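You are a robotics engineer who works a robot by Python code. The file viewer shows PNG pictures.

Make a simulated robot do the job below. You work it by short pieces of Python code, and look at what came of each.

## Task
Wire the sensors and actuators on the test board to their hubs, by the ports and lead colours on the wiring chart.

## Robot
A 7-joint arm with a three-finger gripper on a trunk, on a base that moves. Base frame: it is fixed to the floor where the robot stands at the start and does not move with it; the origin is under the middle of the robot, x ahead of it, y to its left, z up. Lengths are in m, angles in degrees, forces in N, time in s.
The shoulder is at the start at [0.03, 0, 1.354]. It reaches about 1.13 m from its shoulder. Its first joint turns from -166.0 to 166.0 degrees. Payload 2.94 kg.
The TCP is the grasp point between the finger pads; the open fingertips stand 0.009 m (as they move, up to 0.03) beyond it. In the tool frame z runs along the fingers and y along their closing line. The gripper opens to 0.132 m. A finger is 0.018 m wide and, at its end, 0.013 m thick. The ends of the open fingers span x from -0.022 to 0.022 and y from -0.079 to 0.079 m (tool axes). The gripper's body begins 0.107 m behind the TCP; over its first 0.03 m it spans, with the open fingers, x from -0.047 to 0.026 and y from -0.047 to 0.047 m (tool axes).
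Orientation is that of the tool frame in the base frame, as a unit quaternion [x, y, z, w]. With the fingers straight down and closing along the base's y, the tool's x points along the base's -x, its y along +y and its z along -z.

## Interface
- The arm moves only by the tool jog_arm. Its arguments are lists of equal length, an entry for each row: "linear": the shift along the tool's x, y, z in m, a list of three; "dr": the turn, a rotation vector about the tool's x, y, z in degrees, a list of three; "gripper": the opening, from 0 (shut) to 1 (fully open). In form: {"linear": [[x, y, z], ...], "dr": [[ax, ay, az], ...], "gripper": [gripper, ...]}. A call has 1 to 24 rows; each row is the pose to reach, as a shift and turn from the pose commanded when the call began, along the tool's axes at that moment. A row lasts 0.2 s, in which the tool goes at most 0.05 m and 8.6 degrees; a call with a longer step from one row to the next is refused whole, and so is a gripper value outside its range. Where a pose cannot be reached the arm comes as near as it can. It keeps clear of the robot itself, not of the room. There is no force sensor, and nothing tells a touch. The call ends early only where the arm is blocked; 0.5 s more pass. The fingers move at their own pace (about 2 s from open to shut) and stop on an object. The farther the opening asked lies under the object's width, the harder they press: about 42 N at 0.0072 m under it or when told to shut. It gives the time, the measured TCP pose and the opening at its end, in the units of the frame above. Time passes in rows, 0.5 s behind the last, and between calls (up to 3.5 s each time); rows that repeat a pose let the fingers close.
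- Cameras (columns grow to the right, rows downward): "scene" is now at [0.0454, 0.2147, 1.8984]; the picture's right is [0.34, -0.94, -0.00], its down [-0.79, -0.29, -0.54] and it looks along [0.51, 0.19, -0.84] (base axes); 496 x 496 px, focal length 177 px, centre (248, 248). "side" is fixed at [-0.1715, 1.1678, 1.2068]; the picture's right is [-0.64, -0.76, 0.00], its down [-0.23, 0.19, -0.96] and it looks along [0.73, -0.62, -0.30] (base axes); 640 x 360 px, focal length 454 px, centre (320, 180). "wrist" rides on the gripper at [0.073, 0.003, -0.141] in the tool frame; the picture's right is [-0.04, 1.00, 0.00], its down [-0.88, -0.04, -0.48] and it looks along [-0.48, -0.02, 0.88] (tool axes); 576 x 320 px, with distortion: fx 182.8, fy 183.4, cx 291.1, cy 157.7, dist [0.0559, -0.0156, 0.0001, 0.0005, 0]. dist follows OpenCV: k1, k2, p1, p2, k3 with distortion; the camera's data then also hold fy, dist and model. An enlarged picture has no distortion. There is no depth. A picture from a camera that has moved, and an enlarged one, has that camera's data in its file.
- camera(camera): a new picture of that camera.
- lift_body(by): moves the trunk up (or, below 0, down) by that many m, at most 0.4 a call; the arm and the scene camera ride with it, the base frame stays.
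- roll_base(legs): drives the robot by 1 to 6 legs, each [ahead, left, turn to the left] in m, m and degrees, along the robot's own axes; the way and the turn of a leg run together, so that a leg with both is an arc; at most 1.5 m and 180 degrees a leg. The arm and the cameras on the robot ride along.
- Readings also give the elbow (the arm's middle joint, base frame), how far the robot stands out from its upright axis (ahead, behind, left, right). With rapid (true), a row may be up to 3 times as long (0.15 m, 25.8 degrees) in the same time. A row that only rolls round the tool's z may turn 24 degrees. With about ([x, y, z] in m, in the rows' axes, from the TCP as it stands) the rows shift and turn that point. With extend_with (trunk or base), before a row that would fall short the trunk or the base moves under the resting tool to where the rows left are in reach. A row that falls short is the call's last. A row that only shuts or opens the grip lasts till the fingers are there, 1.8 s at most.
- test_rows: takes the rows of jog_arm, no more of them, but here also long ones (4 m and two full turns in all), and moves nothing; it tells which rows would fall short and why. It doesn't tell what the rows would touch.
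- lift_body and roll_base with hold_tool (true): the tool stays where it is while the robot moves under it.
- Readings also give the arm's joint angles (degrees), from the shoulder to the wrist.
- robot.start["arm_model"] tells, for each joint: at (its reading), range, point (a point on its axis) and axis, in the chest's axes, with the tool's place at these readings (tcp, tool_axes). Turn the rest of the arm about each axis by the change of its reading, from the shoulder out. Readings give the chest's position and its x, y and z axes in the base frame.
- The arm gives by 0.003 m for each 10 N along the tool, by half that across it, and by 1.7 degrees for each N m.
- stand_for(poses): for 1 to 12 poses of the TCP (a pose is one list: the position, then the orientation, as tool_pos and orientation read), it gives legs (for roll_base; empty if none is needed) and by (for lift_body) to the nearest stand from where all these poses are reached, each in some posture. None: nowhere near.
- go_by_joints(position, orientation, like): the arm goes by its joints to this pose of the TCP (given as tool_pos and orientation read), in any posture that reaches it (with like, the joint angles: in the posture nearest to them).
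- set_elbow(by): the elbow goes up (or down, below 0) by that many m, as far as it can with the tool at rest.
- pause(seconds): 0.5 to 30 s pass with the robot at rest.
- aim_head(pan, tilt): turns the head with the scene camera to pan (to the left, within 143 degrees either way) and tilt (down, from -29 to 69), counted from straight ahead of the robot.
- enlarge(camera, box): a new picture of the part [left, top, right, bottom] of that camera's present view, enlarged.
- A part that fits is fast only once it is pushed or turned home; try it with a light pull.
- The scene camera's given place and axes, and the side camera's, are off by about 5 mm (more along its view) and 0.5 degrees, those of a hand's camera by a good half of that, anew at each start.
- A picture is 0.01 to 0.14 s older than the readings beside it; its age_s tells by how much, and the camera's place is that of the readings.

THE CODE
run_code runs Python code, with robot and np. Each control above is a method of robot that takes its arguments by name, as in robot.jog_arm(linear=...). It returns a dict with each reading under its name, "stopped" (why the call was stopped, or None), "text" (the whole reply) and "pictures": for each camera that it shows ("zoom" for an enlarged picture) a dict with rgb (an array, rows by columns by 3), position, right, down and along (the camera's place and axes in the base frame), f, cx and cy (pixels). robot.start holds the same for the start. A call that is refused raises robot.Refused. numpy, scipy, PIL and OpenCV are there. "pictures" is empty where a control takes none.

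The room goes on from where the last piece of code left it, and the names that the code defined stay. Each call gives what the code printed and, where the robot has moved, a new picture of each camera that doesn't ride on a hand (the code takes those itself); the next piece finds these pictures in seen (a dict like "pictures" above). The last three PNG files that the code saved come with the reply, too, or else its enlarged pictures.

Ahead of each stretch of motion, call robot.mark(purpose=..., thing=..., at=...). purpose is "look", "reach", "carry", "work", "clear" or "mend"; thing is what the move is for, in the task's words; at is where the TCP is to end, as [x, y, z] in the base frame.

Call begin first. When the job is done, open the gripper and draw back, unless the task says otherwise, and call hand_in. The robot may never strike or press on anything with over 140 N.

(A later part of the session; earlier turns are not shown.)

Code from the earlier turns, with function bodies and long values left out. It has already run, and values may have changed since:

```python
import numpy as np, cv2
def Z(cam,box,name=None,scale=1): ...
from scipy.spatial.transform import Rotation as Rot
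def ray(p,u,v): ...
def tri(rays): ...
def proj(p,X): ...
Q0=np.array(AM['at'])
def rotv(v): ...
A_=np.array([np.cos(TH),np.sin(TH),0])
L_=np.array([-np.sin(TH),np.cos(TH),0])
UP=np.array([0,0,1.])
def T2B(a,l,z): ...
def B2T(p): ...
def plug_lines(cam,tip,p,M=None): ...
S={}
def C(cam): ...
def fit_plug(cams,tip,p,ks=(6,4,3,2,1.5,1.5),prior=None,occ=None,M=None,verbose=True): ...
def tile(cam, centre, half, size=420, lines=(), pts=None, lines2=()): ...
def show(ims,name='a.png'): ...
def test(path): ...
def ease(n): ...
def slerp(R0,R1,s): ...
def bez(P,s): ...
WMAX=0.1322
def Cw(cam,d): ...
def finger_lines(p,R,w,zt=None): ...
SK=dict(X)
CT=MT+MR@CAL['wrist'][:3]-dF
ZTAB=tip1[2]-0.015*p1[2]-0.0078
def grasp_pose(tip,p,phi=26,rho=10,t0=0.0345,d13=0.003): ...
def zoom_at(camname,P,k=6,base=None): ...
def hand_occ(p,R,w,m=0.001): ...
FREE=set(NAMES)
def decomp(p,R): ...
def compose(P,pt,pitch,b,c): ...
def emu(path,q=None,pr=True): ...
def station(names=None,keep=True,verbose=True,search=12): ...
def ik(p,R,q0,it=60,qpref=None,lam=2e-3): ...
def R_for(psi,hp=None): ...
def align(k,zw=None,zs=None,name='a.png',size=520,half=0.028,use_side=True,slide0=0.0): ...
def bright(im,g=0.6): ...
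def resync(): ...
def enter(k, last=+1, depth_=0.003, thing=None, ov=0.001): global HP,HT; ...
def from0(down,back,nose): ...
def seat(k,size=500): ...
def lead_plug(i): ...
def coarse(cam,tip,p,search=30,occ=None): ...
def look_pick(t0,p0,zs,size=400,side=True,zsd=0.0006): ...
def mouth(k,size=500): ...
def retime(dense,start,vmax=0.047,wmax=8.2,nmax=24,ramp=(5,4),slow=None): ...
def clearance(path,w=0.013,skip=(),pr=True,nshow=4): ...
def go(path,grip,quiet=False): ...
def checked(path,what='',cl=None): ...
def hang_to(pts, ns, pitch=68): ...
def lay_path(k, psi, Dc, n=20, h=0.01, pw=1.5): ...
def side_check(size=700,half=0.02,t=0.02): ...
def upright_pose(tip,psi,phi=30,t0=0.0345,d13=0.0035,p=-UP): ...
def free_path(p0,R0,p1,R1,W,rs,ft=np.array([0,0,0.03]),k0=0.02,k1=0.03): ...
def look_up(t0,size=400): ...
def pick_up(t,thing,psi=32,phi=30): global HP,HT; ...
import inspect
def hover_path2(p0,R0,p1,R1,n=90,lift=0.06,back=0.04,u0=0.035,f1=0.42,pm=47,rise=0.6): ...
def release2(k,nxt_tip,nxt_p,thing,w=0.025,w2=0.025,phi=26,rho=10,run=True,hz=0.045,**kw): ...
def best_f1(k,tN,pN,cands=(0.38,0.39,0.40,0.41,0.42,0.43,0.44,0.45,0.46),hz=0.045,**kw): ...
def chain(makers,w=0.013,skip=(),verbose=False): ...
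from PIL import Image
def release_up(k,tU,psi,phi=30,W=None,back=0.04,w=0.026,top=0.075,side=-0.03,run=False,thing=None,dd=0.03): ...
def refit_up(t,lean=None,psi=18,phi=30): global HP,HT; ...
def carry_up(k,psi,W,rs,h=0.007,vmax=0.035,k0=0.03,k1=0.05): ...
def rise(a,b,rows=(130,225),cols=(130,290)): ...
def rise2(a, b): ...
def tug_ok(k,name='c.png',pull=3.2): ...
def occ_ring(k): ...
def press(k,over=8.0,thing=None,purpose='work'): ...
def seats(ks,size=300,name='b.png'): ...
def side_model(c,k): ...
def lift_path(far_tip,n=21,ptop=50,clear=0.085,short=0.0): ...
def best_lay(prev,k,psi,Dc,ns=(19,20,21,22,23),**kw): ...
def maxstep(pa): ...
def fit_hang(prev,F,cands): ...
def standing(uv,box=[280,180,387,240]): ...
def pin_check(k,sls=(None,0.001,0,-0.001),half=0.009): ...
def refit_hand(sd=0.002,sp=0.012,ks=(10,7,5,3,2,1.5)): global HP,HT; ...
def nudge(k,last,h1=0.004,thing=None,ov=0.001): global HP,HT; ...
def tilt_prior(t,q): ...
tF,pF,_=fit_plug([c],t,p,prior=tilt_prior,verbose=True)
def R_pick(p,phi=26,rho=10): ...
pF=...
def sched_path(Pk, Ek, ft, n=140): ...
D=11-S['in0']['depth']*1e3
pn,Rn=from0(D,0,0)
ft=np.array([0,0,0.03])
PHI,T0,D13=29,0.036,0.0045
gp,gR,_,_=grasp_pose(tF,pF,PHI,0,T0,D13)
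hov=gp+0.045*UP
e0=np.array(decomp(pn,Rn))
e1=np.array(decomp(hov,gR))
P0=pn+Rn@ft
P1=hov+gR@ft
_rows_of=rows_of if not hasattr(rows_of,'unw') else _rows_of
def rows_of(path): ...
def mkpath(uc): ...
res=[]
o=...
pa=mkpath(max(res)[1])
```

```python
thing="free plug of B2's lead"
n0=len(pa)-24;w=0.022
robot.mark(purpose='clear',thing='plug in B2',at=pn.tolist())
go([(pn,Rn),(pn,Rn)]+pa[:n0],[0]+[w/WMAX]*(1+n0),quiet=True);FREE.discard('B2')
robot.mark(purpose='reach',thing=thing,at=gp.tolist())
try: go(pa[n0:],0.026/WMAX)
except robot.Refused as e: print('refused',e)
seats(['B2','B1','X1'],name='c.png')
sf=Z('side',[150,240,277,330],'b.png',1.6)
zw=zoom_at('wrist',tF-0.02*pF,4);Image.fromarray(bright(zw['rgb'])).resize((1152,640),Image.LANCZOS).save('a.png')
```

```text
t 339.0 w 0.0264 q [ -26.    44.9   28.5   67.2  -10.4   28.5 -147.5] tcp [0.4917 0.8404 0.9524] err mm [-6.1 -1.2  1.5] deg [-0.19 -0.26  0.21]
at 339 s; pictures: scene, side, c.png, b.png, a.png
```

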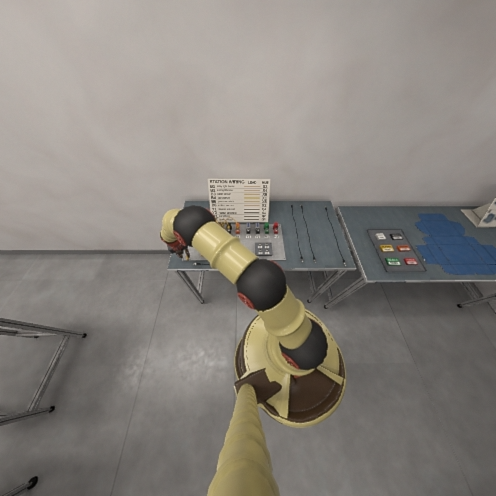

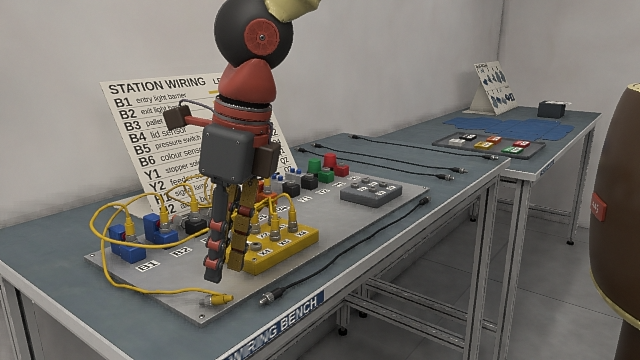

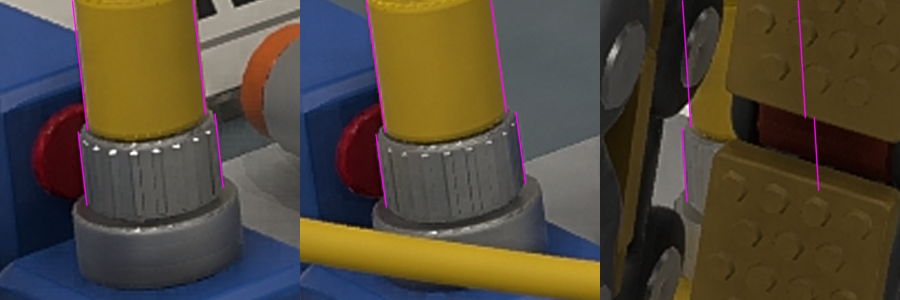

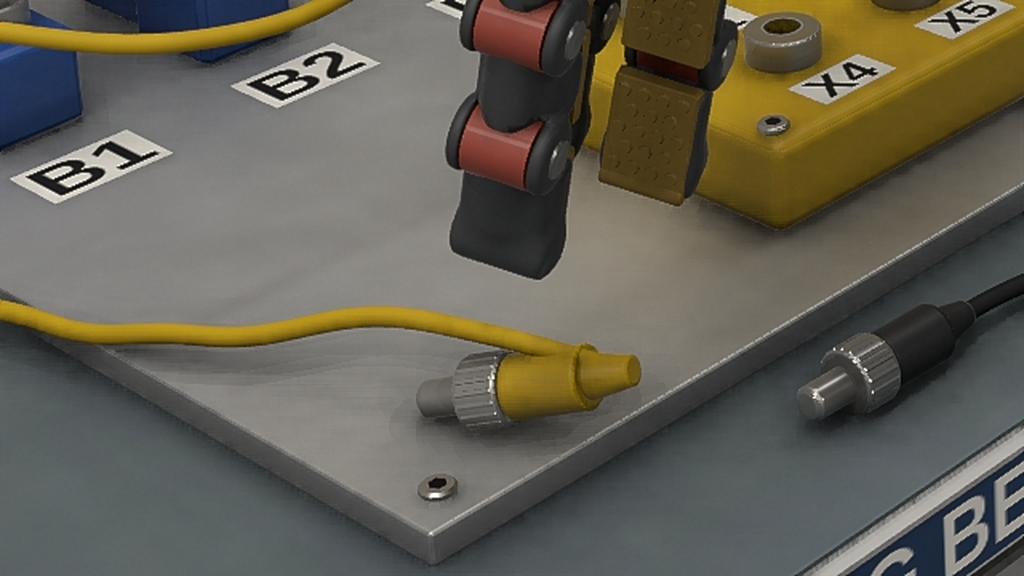

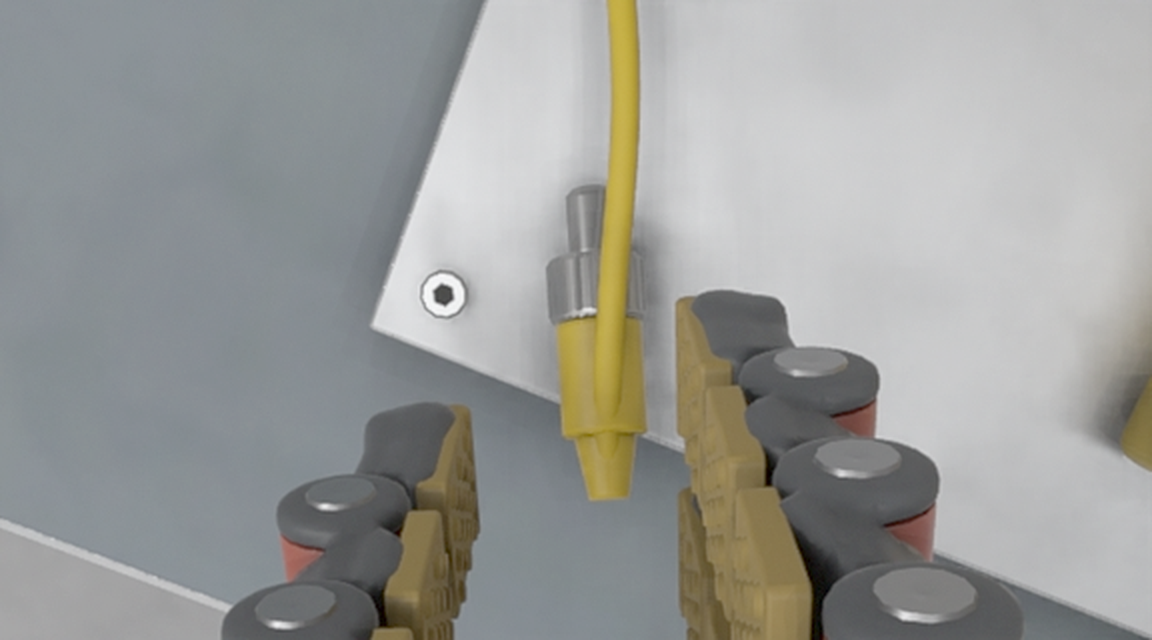

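```python
d=station();zw=zoom_at('wrist',tF-0.02*pF,6);cw=Cw(zw,d);cs=C(zoom_at('side',tF-0.02*pF,6));occ=hand_occ(S['fp'],S['fR'],S['w'])
t1,p1,_=fit_plug([cs],tF,pF,prior=lambda t,q:np.r_[tilt_prior(t,q)[:1],(q-pF)/0.03],verbose=False);print(B2T(t1).round(4),B2T(p1).round(3))
o=coarse(cw,t1,p1,30,occ);mid=t1-0.02*p1;print('offset px',o)
t2=tri([ray(cw,*(proj(cw,mid)+o)),ray(cs,*proj(cs,mid))]);print(t2[1]);t2=t2[0]+0.02*p1
tF,pF,_=fit_plug([cw,cs],t2,p1,ks=(5,4,3,2,1.5),occ=occ,prior=lambda t,q:np.r_[tilt_prior(t,q)[:1]/2,(q-p1)/0.1])
q=B2T(pF);print(B2T(tF).round(4),'az %.1f tilt %.1f'%(np.degrees(np.arctan2(q[1],q[0])),np.degrees(np.arcsin(-q[2]))),'hand-cmd',(B2T(S['fp']-S['cp'])*1e3).round(1))
show([tile(cw,tF-0.024*pF,0.04,500,lines=plug_lines(cw,tF,pF)),tile(cs,tF-0.024*pF,0.04,500,lines=plug_lines(cs,tF,pF))],'a.png')
c3=C(zoom_at('side',S['fp']+S['fR']@ft,5));show([tile(c3,S['fp']+S['fR']@ft,0.04,500,lines2=finger_lines(S['fp'],S['fR'],S['w']))],'b.png')
```

```text
station  [0. 0. 0.] [0. 0. 0.] max 0.0
[0.5276 0.8553 0.8697] [ 0.871  0.406 -0.276]
offset px [17. -2.]
[np.float64(0.0008386602852877087), np.float64(0.0008386602852878796)]
  fit sd mm [0.05 0.06 0.08] deg [0.2  0.17] n/med [(100, 0.32), (68, 0.38)]
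[0.5293 0.8523 0.8678] az 25.5 tilt 15.6 hand-cmd [-6.5 -2.4 -0.3]
at 339 s; pictures: a.png, b.png
```

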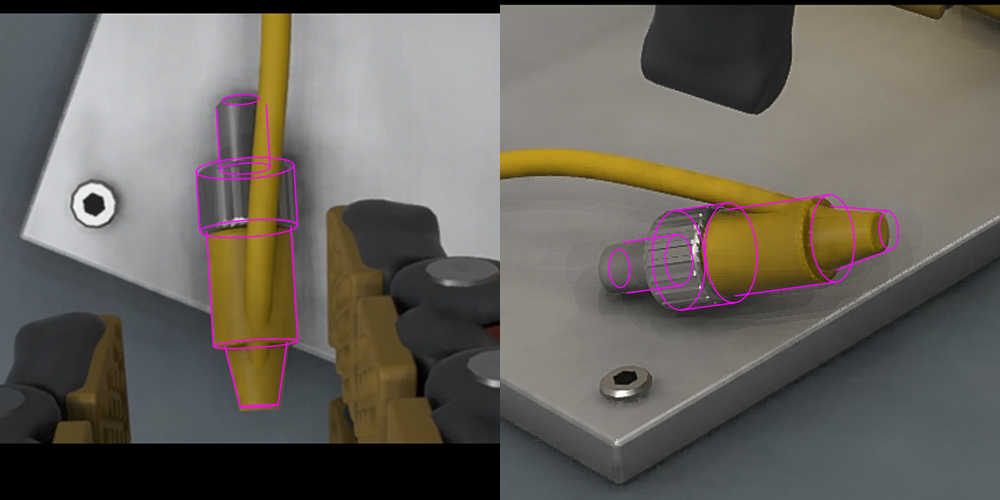

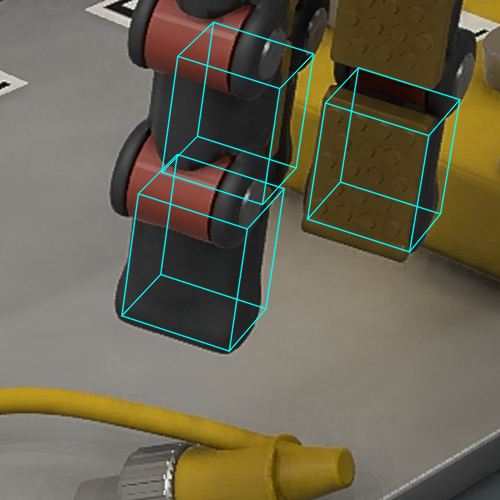

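```python
def dirv(az,tilt): return T2B(np.cos(np.radians(tilt))*np.cos(np.radians(az)),np.cos(np.radians(tilt))*np.sin(np.radians(az)),-np.sin(np.radians(tilt)))
p0=dirv(25.5,16)
tF,pF,_=fit_plug([cs],t1,p0,prior=lambda t,q:np.r_[tilt_prior(t,q)[:1],(q-p0)/0.01],verbose=False)
tw,pw,_=fit_plug([cw],tF+T2B(0.0017,-0.003,-0.0019),pF,ks=(4,3,2,1.5),occ=occ,prior=lambda t,q:np.r_[(t[2]-tF[2])/0.0005,(q-pF)/0.01],verbose=False)
sh=(tF-0.025*pF)-(tw-0.025*pw);print((B2T(sh)*1e3).round(1),B2T(tF).round(4),B2T(pF).round(3))
S['fp']=S['fp']+sh;cw2=dict(cw);cw2['position']=cw['position']+sh
show([tile(cw2,tF-0.024*pF,0.04,450,lines=plug_lines(cw2,tF,pF)),tile(cs,tF-0.024*pF,0.04,450,lines=plug_lines(cs,tF,pF)),tile(c3,S['fp']+S['fR']@ft,0.04,450,lines2=finger_lines(S['fp'],S['fR'],S['w']))],'a.png')
```

```text
[-1.7  3.1  0.4] [0.5276 0.8553 0.8697] [ 0.87   0.41  -0.273]
at 339 s; pictures: a.png
```

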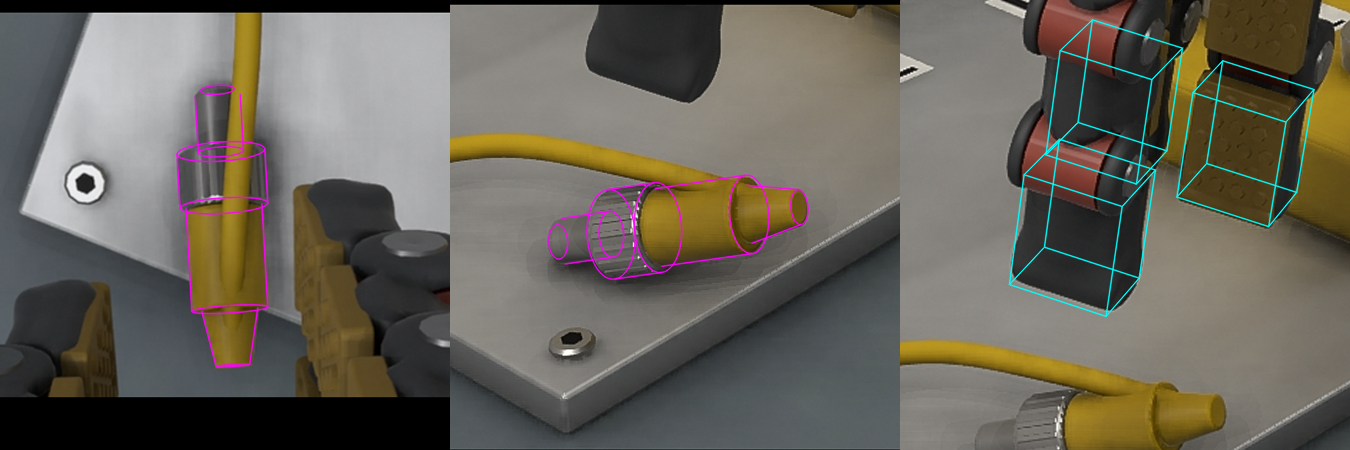

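```python
resync();gp,gR,tip_t,pt=grasp_pose(tF,pF,PHI,0,T0,0.005)
path=[(bez([S['cp'],gp+0.03*UP,gp+0.015*UP,gp+0.001*UP],s_),slerp(S['cR'],gR,min(1,1.5*s_))) for s_ in ease(6)]+[(gp+0.0004*UP,gR),(gp,gR),(gp,gR)]
clearance(path,0.026);checked(path)
robot.mark(purpose='reach',thing=thing,at=gp.tolist());go(path,[0.026/WMAX]*6+[0,0,0])
HT,HP=tip_t.copy(),pt.copy();print((HT*1e3).round(1),HP.round(3))
im=refit_hand(ks=(7,5,3,2,1.5))
cs=C(zoom_at('side',tF-0.02*pF,6));show([im,tile(cs,tF-0.024*pF,0.04,450,lines=plug_lines(cs,tF,pF),lines2=finger_lines(tF-gR@HT,gR,S['w']))],'a.png')
```

```text
clear: fingers-board 5 mm @7; fingers-table 13 mm @7; fingers-hubX 55 mm @7; fingers-ringX4 85 mm @7
 9 [0.011 0.529] every row is in reach
t 341.9 w 0.0126 q [ -25.3   49.4   29.1   64.6  -11.    25.  -148.5] tcp [0.4991 0.8373 0.9063] err mm [ 2.2 -3.6  1.3] deg [-0.16  0.26  0.23]
[24.9  0.  42.1] [0.875 0.    0.485]
in hand [25.  -0.6 42.6] [ 0.877 -0.014  0.48 ]
at 342 s; pictures: scene, side, a.png
```

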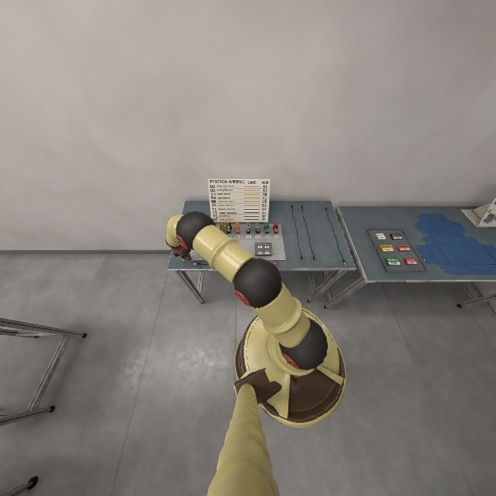

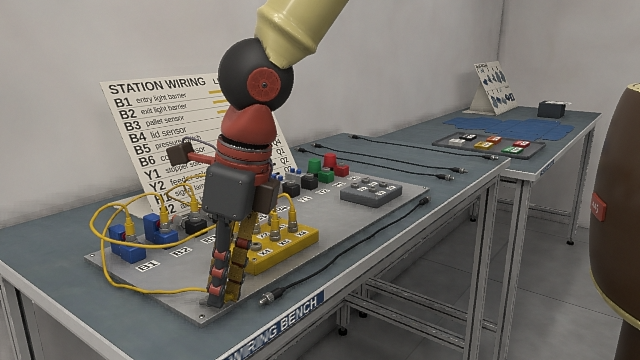

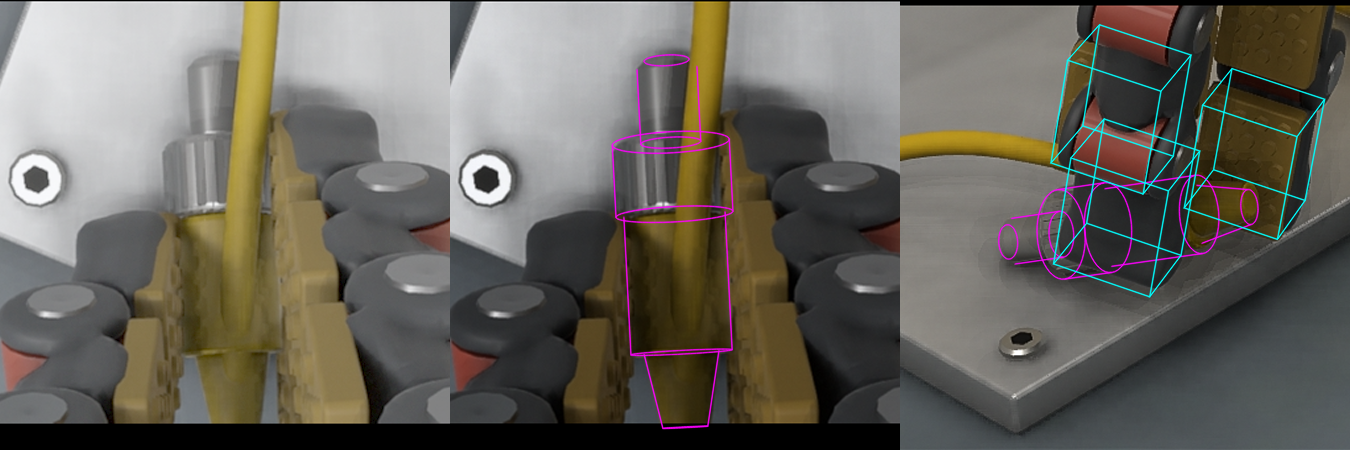

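```python
Rh=R_for(8);P1=SK['X4']+0.012*UP;p1=P1-Rh@HT;P0=S['cp']+S['cR']@HT
e0=np.array(decomp(S['cp'],S['cR']));e1=np.array(decomp(p1,Rh));print(e0,e1)
clearance([(SK['X4']-0.011*UP-Rh@HT,Rh)],0.021,skip=('ringX4',))
def mk2(uc):
    Pk=[(0,P0),(0.07,P0+0.03*UP+0.002*A_),(0.22,T2B(0.528,0.84,0.95)),(0.55,T2B(0.525,0.81,0.965)),(0.8,T2B(0.54,0.765,0.945)),(0.94,P1+0.008*UP+0.004*L_),(1,P1)]
    Ek=[(0,e0),(0.04,e0),(uc-0.06,(64,0,-50)),(uc+0.06,(42,0,-36)),(0.95,e1),(1,e1)]
    d=sched_path(Pk,Ek,HT);d[-1]=(p1,Rh);return retime(d,(S['cp'],S['cR']),ramp=(3,4))
res=[]
for uc in np.arange(0.52,0.68,0.015):
    pa=mk2(uc);o=emu(pa,pr=False);res.append((np.abs(o[:,5]).min().round(1),uc.round(3),len(pa)))
print(res);pa=mk2(max(res)[1])
P=chain([lambda:pa],verbose=True);print(test(pa[:24]),test(pa[-24:]))
```

```text
[  77.80086903    4.9410689  -158.2776021 ] [36.50219113 36.16322496 24.50301548]
clear: fingers-hubX 6 mm @0; fingers-plugX5 7 mm @0; fingers-ringX5 14 mm @0; fingers-plugX1 30 mm @0
[(np.float64(5.4), np.float64(0.52), 29), (np.float64(5.5), np.float64(0.535), 29), (np.float64(5.5), np.float64(0.55), 29), (np.float64(5.6), np.float64(0.565), 29), (np.float64(5.7), np.float64(0.58), 29), (np.float64(5.7), np.float64(0.595), 29), (np.float64(1.2), np.float64(0.61), 30), (np.float64(1.3), np.float64(0.625), 30), (np.float64(1.4), np.float64(0.64), 30), (np.float64(1.6), np.float64(0.655), 30), (np.float64(1.7), np.float64(0.67), 30)]
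-- 29 [0.026 8.199]
max dq [ 1.  3.  3.  4.  7. 13.  7.] min [ -28.   31.   25.   67.  -12.  -54. -148.] max [-21.  51.  40.  93.  47.  27.  -7.] end [-28.  42.  40.  88.  47. -54.  -7.   0.] err 0.2
   min|J6| 5.7
clear: fingers-board 13 mm @0; fingers-plugX5 16 mm @28; fingers-table 21 mm @0; fingers-ringX4 22 mm @28
[0.528 0.856 0.876] [  78.    5. -158.] [ -25.   51.   25.   67.  -12.   25. -148.    0.]
[0.53  0.856 0.901] [  78.    5. -157.] [ -25.   49.   25.   68.  -11.   26. -147.    0.]
[0.529 0.851 0.927] [  77.    4. -150.] [ -25.   46.   25.   70.  -10.   27. -141.    0.]
[0.529 0.845 0.941] [  77.    4. -142.] [ -25.   43.   26.   72.   -9.   26. -134.    0.]
[0.528 0.841 0.949] [  76.    4. -134.] [ -25.   42.   26.   72.   -8.   26. -127.    0.]
[0.528 0.838 0.952] [  76.    3. -126.] [ -25.   42.   26.   73.   -7.   25. -119.    0.]
[0.528 0.835 0.954] [  75.    3. -118.] [ -24.   41.   26.   74.   -6.   24. -112.    0.]
[0.527 0.833 0.956] [  74.    2. -110.] [ -24.   40.   26.   74.   -6.   23. -105.    0.]
[0.527 0.831 0.958] [  73.    2. -102.] [-24.  40.  27.  75.  -5.  22. -98.   0.]
[0.527 0.829 0.959] [ 72.   2. -94.] [-24.  39.  27.  75.  -4.  21. -90.   0.]
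[0.526 0.826 0.961] [ 71.   1. -86.] [-24.  39.  27.  76.  -3.  20. -83.   0.]
[0.526 0.824 0.962] [ 70.   1. -78.] [-23.  38.  27.  76.  -2.  18. -76.   0.]
[0.526 0.822 0.963] [ 69.   1. -71.] [-23.  38.  28.  77.  -1.  16. -69.   0.]
[0.526 0.819 0.964] [ 68.   0. -63.] [-23.  37.  28.  78.  -0.  14. -62.   0.]
[0.525 0.815 0.965] [ 66.   0. -55.] [-22.  36.  29.  80.   0.  11. -56.   0.]
[0.525 0.81  0.965] [ 63.  -0. -48.] [-22.  34.  30.  82.   1.   6. -50.   0.]
[0.525 0.806 0.964] [ 56.  -0. -44.] [-22.  32.  33.  87.  -1.  -6. -43.   0.]
[0.526 0.801 0.963] [ 48.  -0. -41.] [-21.  31.  36.  90.  -0. -19. -41.   0.]
[0.529 0.794 0.961] [ 42.   0. -36.] [-21.  31.  38.  93.  -0. -29. -36.   0.]
[0.532 0.786 0.957] [ 41.   2. -28.] [-21.  32.  38.  93.   3. -32. -31.   0.]
[0.534 0.78  0.953] [ 40.   6. -21.] [-21.  32.  39.  93.  10. -35. -29.   0.]
[0.537 0.774 0.95 ] [ 39.  10. -13.] [-23.  33.  39.  93.  17. -37. -26.   0.]
[0.539 0.768 0.947] [38. 15. -5.] [-24.  34.  39.  93.  24. -40. -24.   0.]
[0.541 0.761 0.943] [38. 20.  3.] [-25.  35.  39.  92.  31. -43. -20.   0.]
[0.545 0.753 0.938] [37. 26. 10.] [-27.  37.  39.  91.  37. -46. -17.   0.]
[0.549 0.743 0.93 ] [37. 31. 17.] [-28.  39.  40.  90.  42. -50. -13.   0.]
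[0.552 0.734 0.923] [37. 35. 22.] [-28.  40.  40.  89.  45. -53.  -9.   0.]
[0.553 0.727 0.915] [37. 36. 25.] [-28.  42.  40.  88.  47. -54.  -7.   0.]
[0.553 0.725 0.91 ] [37. 36. 25.] [-28.  42.  40.  88.  47. -54.  -7.   0.]
every row is in reach every row is in reach
at 342 s; pictures: scene, side
```

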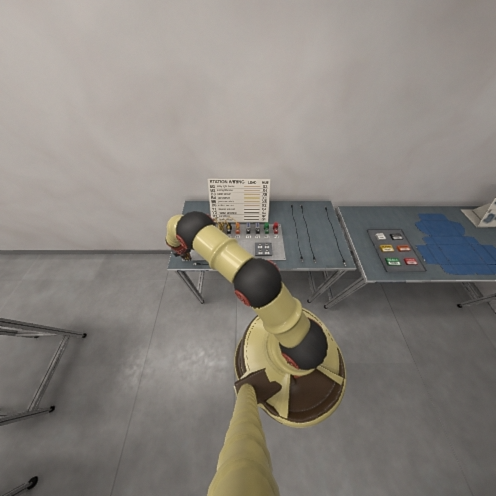

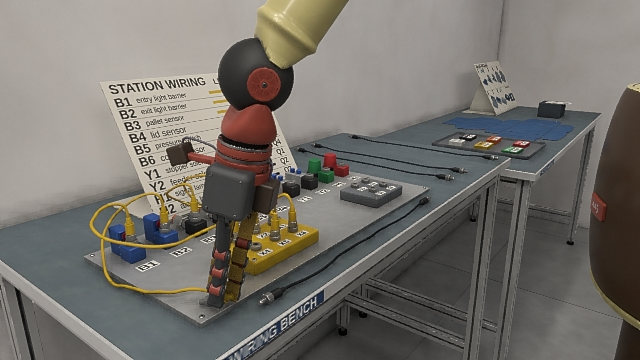

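```python
robot.mark(purpose='carry',thing=thing+' to X4',at=pa[-1][0].tolist())
go(pa[:23],0)
a=Z('side',[120,170,320,310],'b.png',1.6)
zw=robot.enlarge(camera='wrist',box=[170,60,410,230])['pictures']['zoom'];Image.fromarray(bright(zw['rgb'])).rotate(180).resize((1152,640),Image.LANCZOS).save('a.png')
```

```text
t 347.5 w 0.0128 q [-23.7  24.6  54.3  82.4  25.7 -36.1 -26. ] tcp [0.5201 0.7617 0.9929] err mm [ 2.5 -3.9  1.9] deg [-0.    0.36  0.12]
at 348 s; pictures: scene, side, b.png, a.png
```

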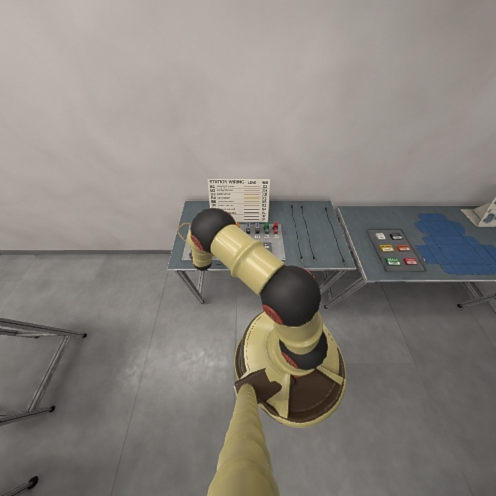

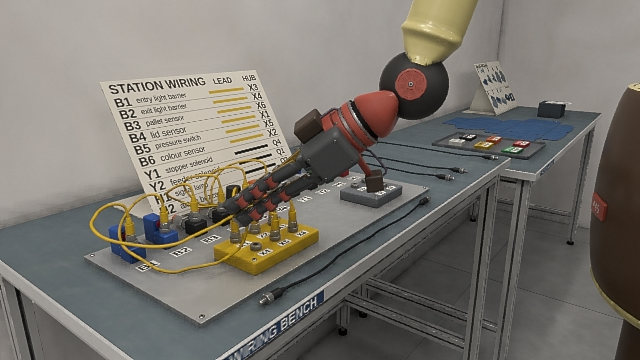

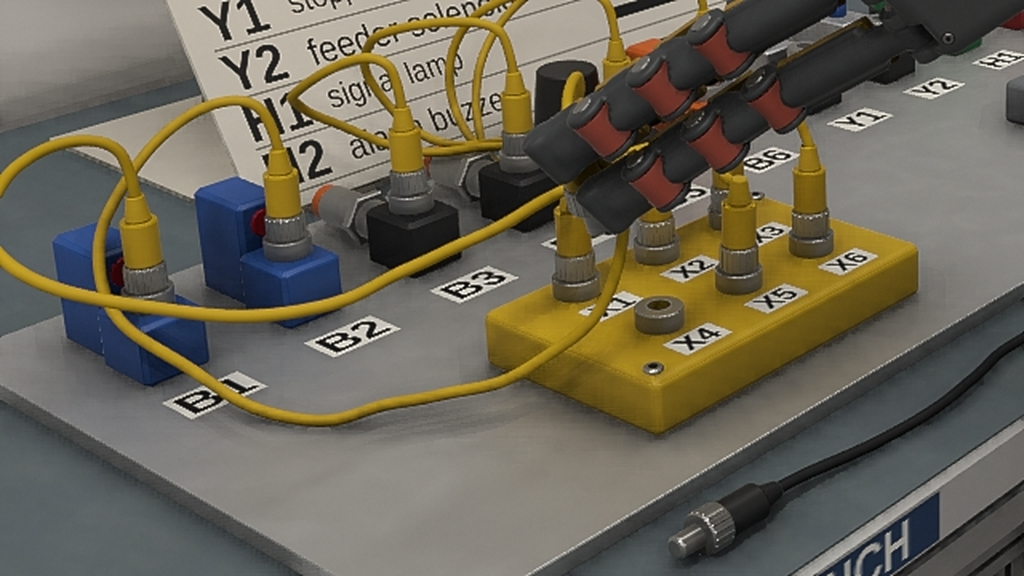

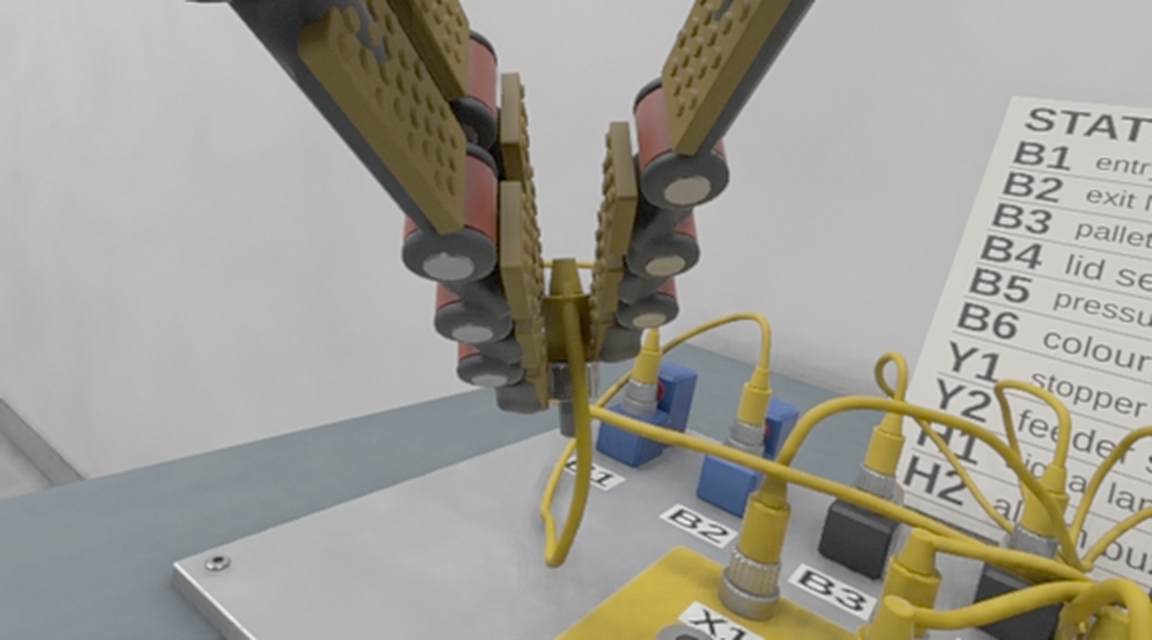

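```python
W=[T2B(0.533,0.768,0.918),SK['X4']+T2B(-0.004,0.01,0.012)]
pa=carry_up('X4',8,W,[0.018,0.008],h=0.009,vmax=0.014,k0=0.0,k1=0.01)
pa=retime(free_path(S['cp'],S['cR'],pa[-1][0],pa[-1][1],W,[0.018,0.008],ft=HT,k0=0.0,k1=0.008),(S['cp'],S['cR']),ramp=(2,3),vmax=0.014)
P=chain([lambda:pa],verbose=True);checked(pa)
go(pa,0)
align('X4',size=500,half=0.03,slide0=-0.003)
a=Z('side',[200,195,307,275],'b.png',1.6)
```

```text
-- 8 [0.013 8.08 ]
max dq [2. 3. 0. 1. 6. 4. 4.] min [-29.  34.  39.  87.  24. -54. -23.] max [-24.  43.  40.  92.  48. -40.  -7.] end [-28.  43.  40.  87.  46. -54.  -7.   0.] err 0.0
   min|J6| 40.0
clear: fingers-plugX5 15 mm @7; fingers-ringX4 19 mm @7; fingers-hubX 26 mm @7; fingers-plugX1 32 mm @7
[0.538 0.768 0.944] [38. 15. -5.] [-24.  34.  39.  92.  24. -40. -23.   0.]
[0.536 0.768 0.932] [38. 18. -1.] [-25.  36.  39.  91.  28. -43. -21.   0.]
[0.536 0.764 0.921] [37. 24.  7.] [-27.  39.  40.  90.  34. -47. -18.   0.]
[0.539 0.756 0.915] [36. 30. 14.] [-28.  41.  40.  89.  40. -50. -14.   0.]
[0.544 0.745 0.913] [37. 35. 22.] [-29.  42.  39.  88.  46. -53. -10.   0.]
[0.549 0.734 0.91 ] [37. 37. 25.] [-29.  43.  39.  87.  48. -54.  -8.   0.]
[0.552 0.727 0.908] [37. 36. 25.] [-28.  43.  40.  87.  47. -54.  -7.   0.]
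[0.553 0.725 0.907] [36. 36. 24.] [-28.  43.  40.  87.  46. -54.  -7.   0.]
 8 [0.013 8.08 ] every row is in reach
t 349.4 w 0.0128 q [-28.3  33.6  56.7  75.6  49.2 -51.5 -11.1] tcp [0.5289 0.7187 0.9488] err mm [ 1.3 -3.4 -0.9] deg [-0.15  0.17 -0.14]
in hand [24.9 -0.9 42. ] [ 0.882 -0.025  0.471] shift [-0.1 -0.3 -0.6] sock ok 0.95
side: slide -3.6 mm dz -0.2 score 4.06 (median 1.98), n 21
tip - socket (a,l,z) mm [-1.11 -1.49  7.44] lean deg [-0.7 -0.8] hand - cmd [-0.5 -0.9 -1.8]
at 349 s; pictures: scene, side, a.png, b.png
```

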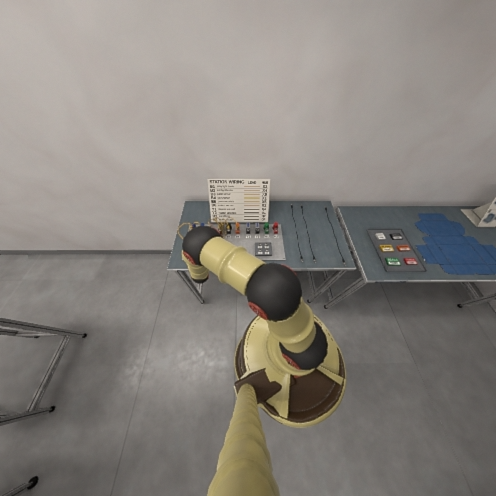

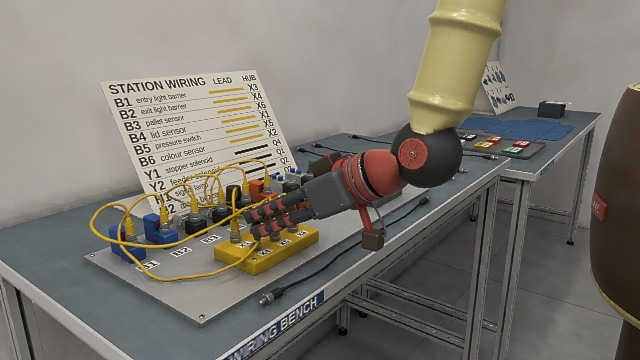

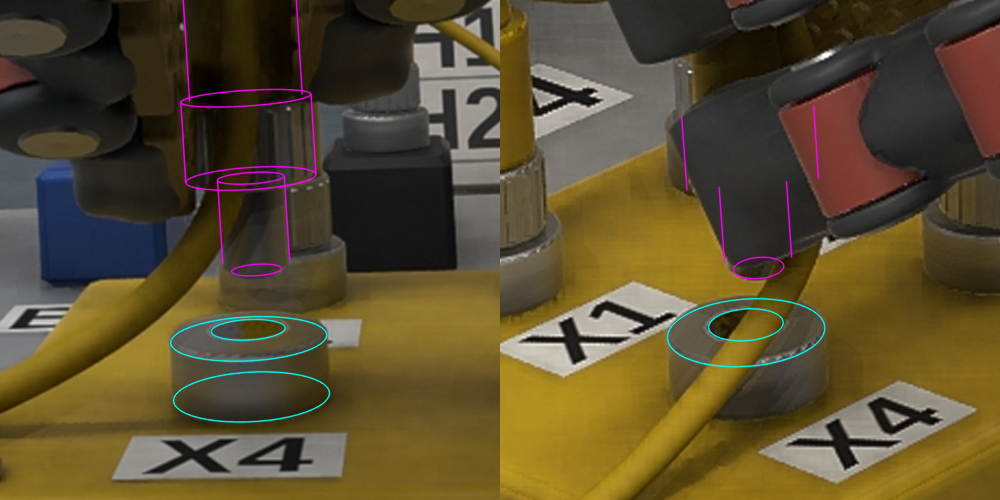

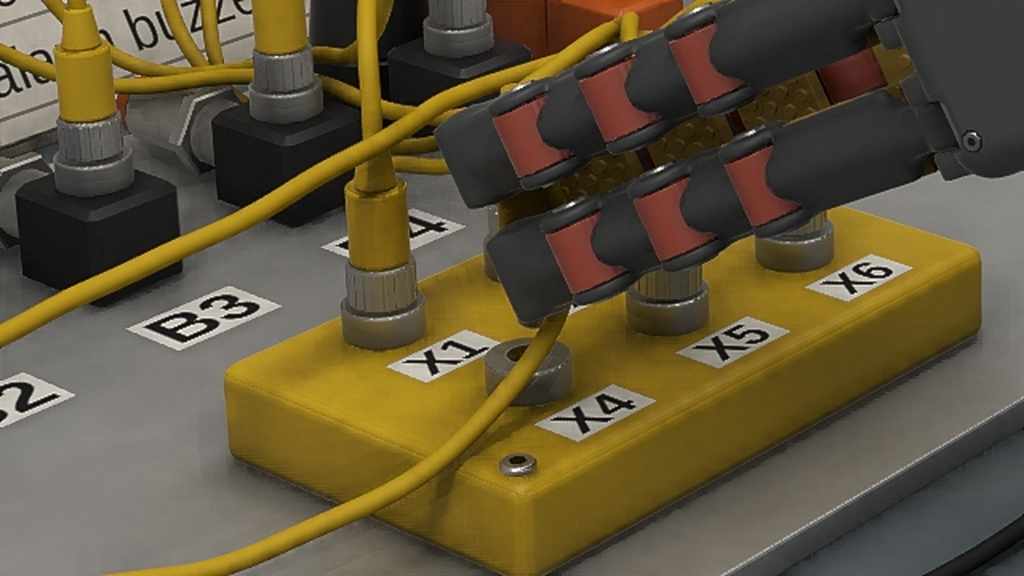

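```python
vs=pin_check('X4')
cw=S['cw'];ctr=S['tip']+0.008*UP
show([bright(tile(cw,ctr,0.02,520))[::-1,::-1],tile(cw,ctr,0.02,520,lines=plug_lines(cw,S['tip'],S['pp']))[::-1,::-1]],'b.png')
```

```text
at 349 s; pictures: a.png, b.png
```

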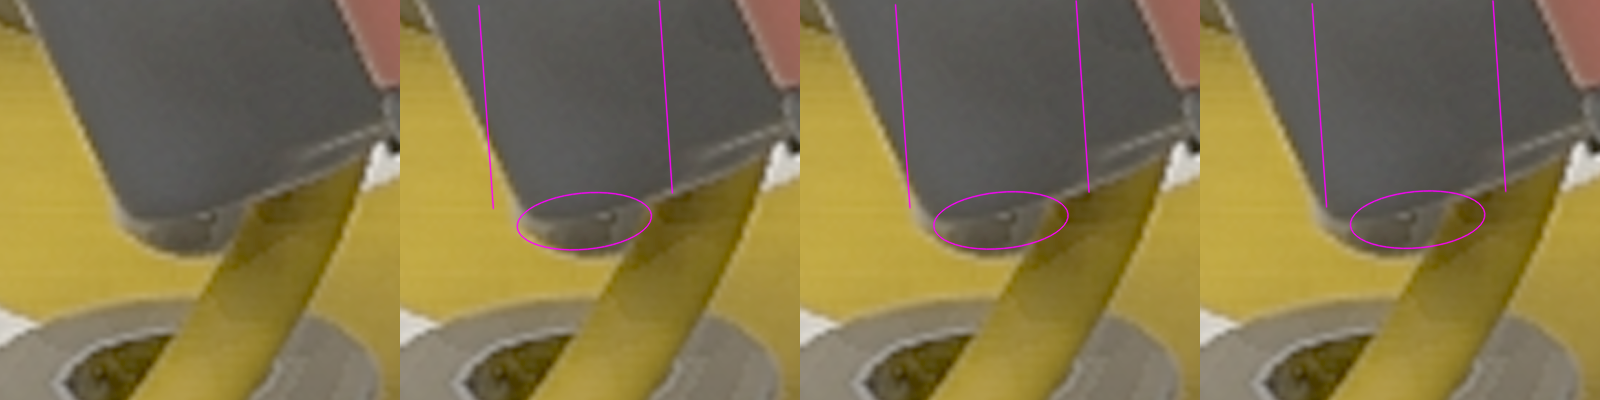

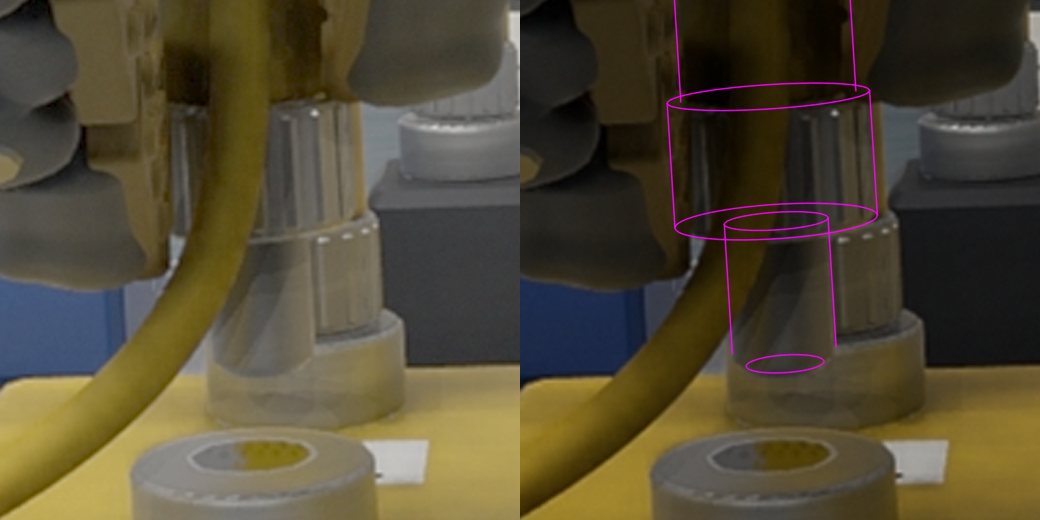

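```python
S['tip']=S['tip']-0.0002*UP-0.0001*vs
enter('X4',last=-1,thing="yellow lead's plug into X4")
show(mouth('X4'),'a.png')
```

```text
aim fwd 1.8 left 0.0 (asked 0.0)
t 350.9 w 0.0128 q [-28.1  34.9  57.3  74.3  47.8 -52.5  -9.1] tcp [0.5311 0.7208 0.9412] err mm [ 2.8 -2.   2.1] deg [0.09 0.16 0.05]
  gauge: rock 5.7 mrad, nose-up -0.03 deg, lag fwd 0.3 left -3.4 up 2.1
at 351 s; pictures: scene, side, a.png
```

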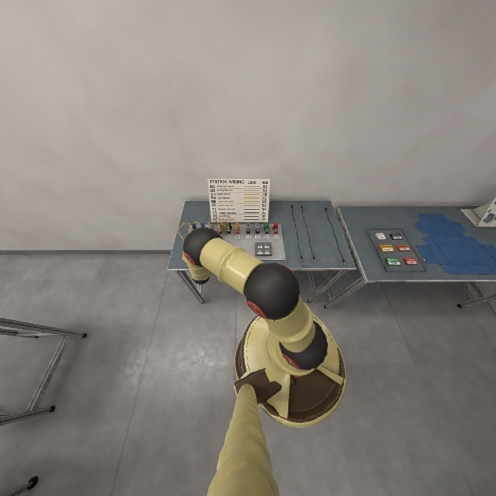

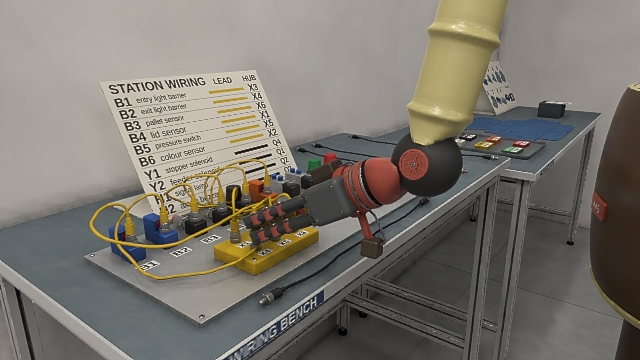

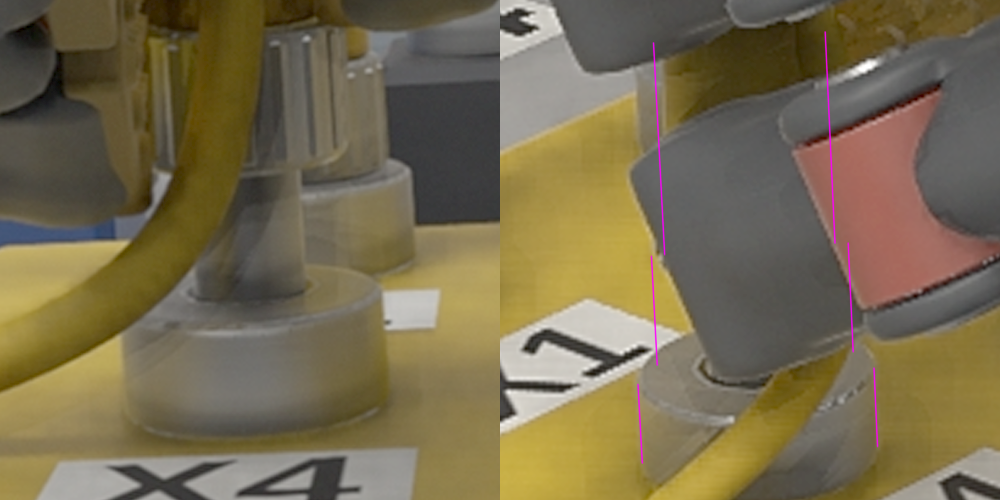

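```python
press('X4',over=9,thing="yellow lead's plug into X4")
show(seat('X4'),'a.png')
```

```text
t 352.9 w 0.0128 q [-28.   36.4  57.3  73.2  47.4 -52.6  -8.6] tcp [0.5305 0.7206 0.9308] err mm [3.8 0.1 8.1] deg [ 0.66 -0.68 -0.02]
  gauge: rock 4.1 mrad, nose-up 0.94 deg, lag fwd 2.5 left -2.8 up 8.1
at 353 s; pictures: scene, side, a.png
```

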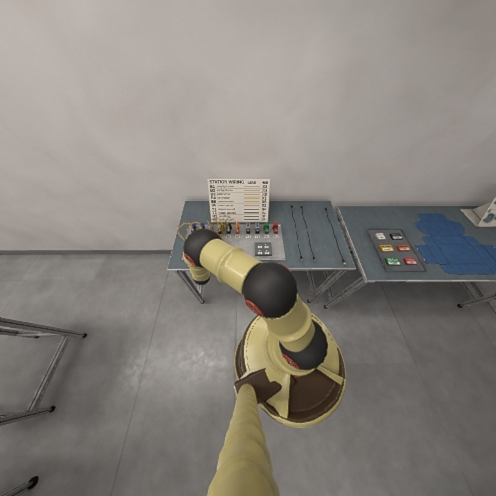

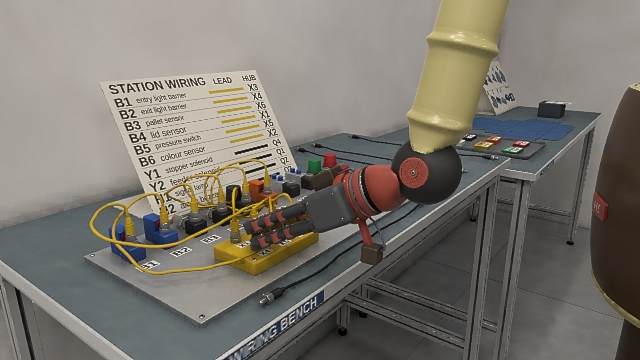

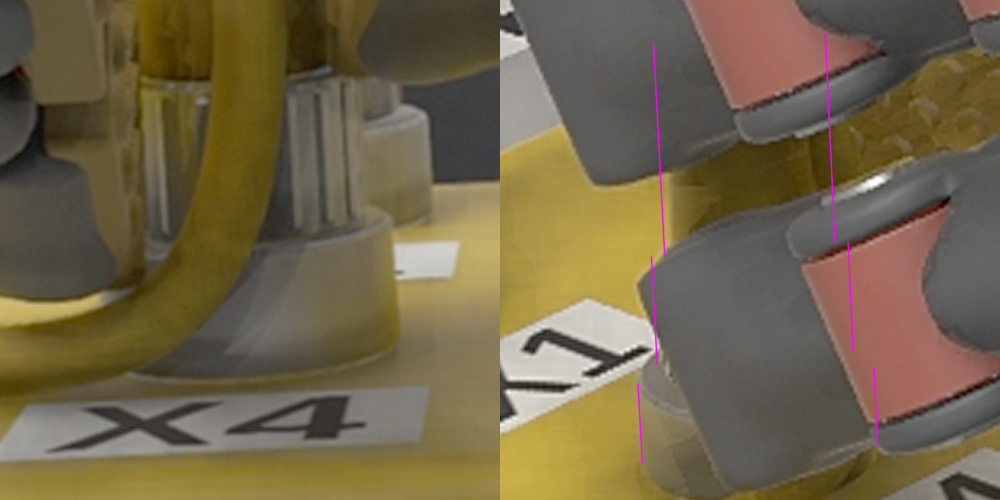

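```python
print(tug_ok('X4',pull=3.0))
tN,pN=lead_plug(3)
f1=best_f1('X4',tN,pN,cands=(0.29,0.31,0.33,0.35,0.37,0.39,0.41),lift=0.095,back=0.045,rise=0.7)
path,o=release2('X4',tN,pN,thing,w=0.021,lift=0.095,back=0.045,rise=0.7,f1=f1,run=False)
for k_,psi in (('Q1',20),('Q2',25),('Q3',15),('Q4',20)):
    gp,gR,_,_=upright_pose(SK[k_]-0.011*UP,psi,29);print(k_,robot.stand_for(poses=[list(p)+list(Rot.from_matrix(gR).as_quat()) for p in (gp,gp-0.05*gR[:,2])])['text'])
```

```text
t 353.9 w 0.0128 q [-28.   35.8  57.6  73.8  47.1 -52.8  -8.3] tcp [0.5303 0.7205 0.9304] err mm [ 1.9 -2.7 -3.6] deg [-0.02  0.83  0.11]
  gauge: rock 7.3 mrad, nose-up -0.54 deg, lag fwd -0.8 left -3.2 up -3.6
rose: reading -0.3 mm, picture 0.1 mm
True
lead 3 [0.4798 0.1062 0.8653] [-1.     0.     0.015]
[(np.float64(-11.100703639760148), 0.37, 21, np.float64(5.7)), (np.float64(-12.384424911260302), 0.41, 22, np.float64(5.2)), (np.float64(-12.909643136455387), 0.29, 21, np.float64(3.9))]
21 [0.047 8.114] every row is in reach
max dq [ 8.  9.  3.  9. 10. 12.  7.] min [-30.  12.  22.  63.  -2. -57. -23.] max [ 43.  55.  44. 116.  45.  68.   0.] end [ 43.  55.  22.  63.  -1.  68. -23.   0.] err 0.2
clear: fingers-plugX5 9 mm @0; fingers-hubX 10 mm @0; fingers-ringX5 17 mm @0; fingers-plugX1 33 mm @0
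Q1 legs: []
by: 0.0
Q2 legs: []
by: 0.0
Q3 legs: []
by: 0.0
Q4 legs: []
by: 0.0
at 354 s; pictures: scene, side, c.png
```

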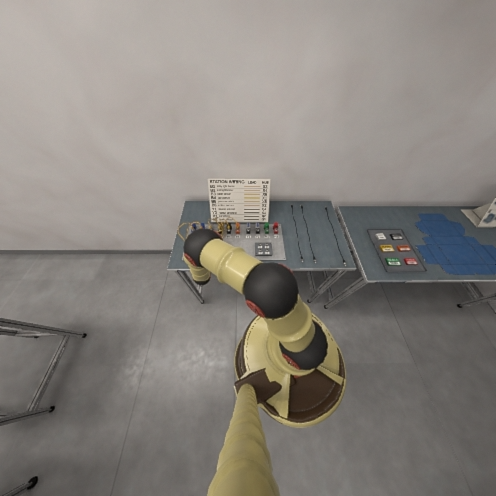

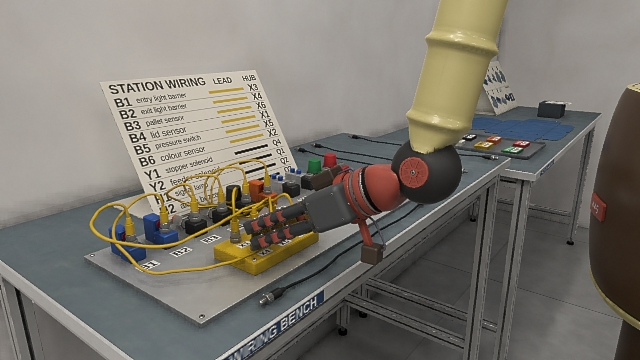

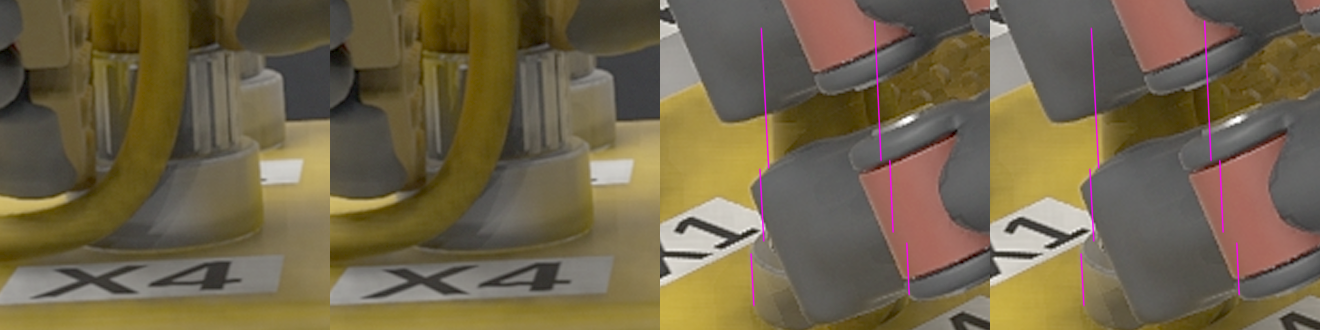

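```python
b=seat('X4',330);print('creep',rise2(S['seat0'][0],b[0]))
thing='black lead for Y2'
release2('X4',tN,pN,thing,w=0.021,lift=0.095,back=0.045,rise=0.7,f1=f1)
tN,pN=look_pick(tN,pN,ZTAB,size=360)
seats(['X4','X1','X5','X6'])
s=Z('scene',[165,205,285,275],'c.png',1.6)
```

```text
creep 0.09696969696969697
21 [0.047 8.114] every row is in reach
max dq [ 8.  9.  3.  9. 10. 12.  7.] min [-30.  12.  22.  63.  -2. -57. -23.] max [ 43.  55.  44. 116.  45.  68.   0.] end [ 43.  55.  22.  63.  -1.  68. -23.   0.] err 0.2
clear: fingers-plugX5 9 mm @0; fingers-hubX 10 mm @0; fingers-ringX5 17 mm @0; fingers-plugX1 33 mm @0
t 360.5 w 0.0245 q [ 42.8  52.6  26.8  60.9  -0.8  68.3 -22.6] tcp [0.521  0.1006 0.9338] err mm [ 1.7 -0.9 -2.5] deg [0.31 0.35 0.2 ]
station Q4 Q2 Q3 Q1 Y2 Y1 [ 0.   0.9 -0.3] [-0.01 -0.13  0.08] max 0.12
  fit sd mm [0.05 0.06 0.1 ] deg [0.26 0.17] n/med [(102, 0.27), (112, 0.31)]
plug [0.4777 0.1057 0.8651] az 179.6 up 0.7 surface 0.8571 moved [-2.1 -0.5 -0.2] hand-cmd [ 3.  -0.1 -3.9]
at 360 s; pictures: scene, side, a.png, b.png, c.png
```

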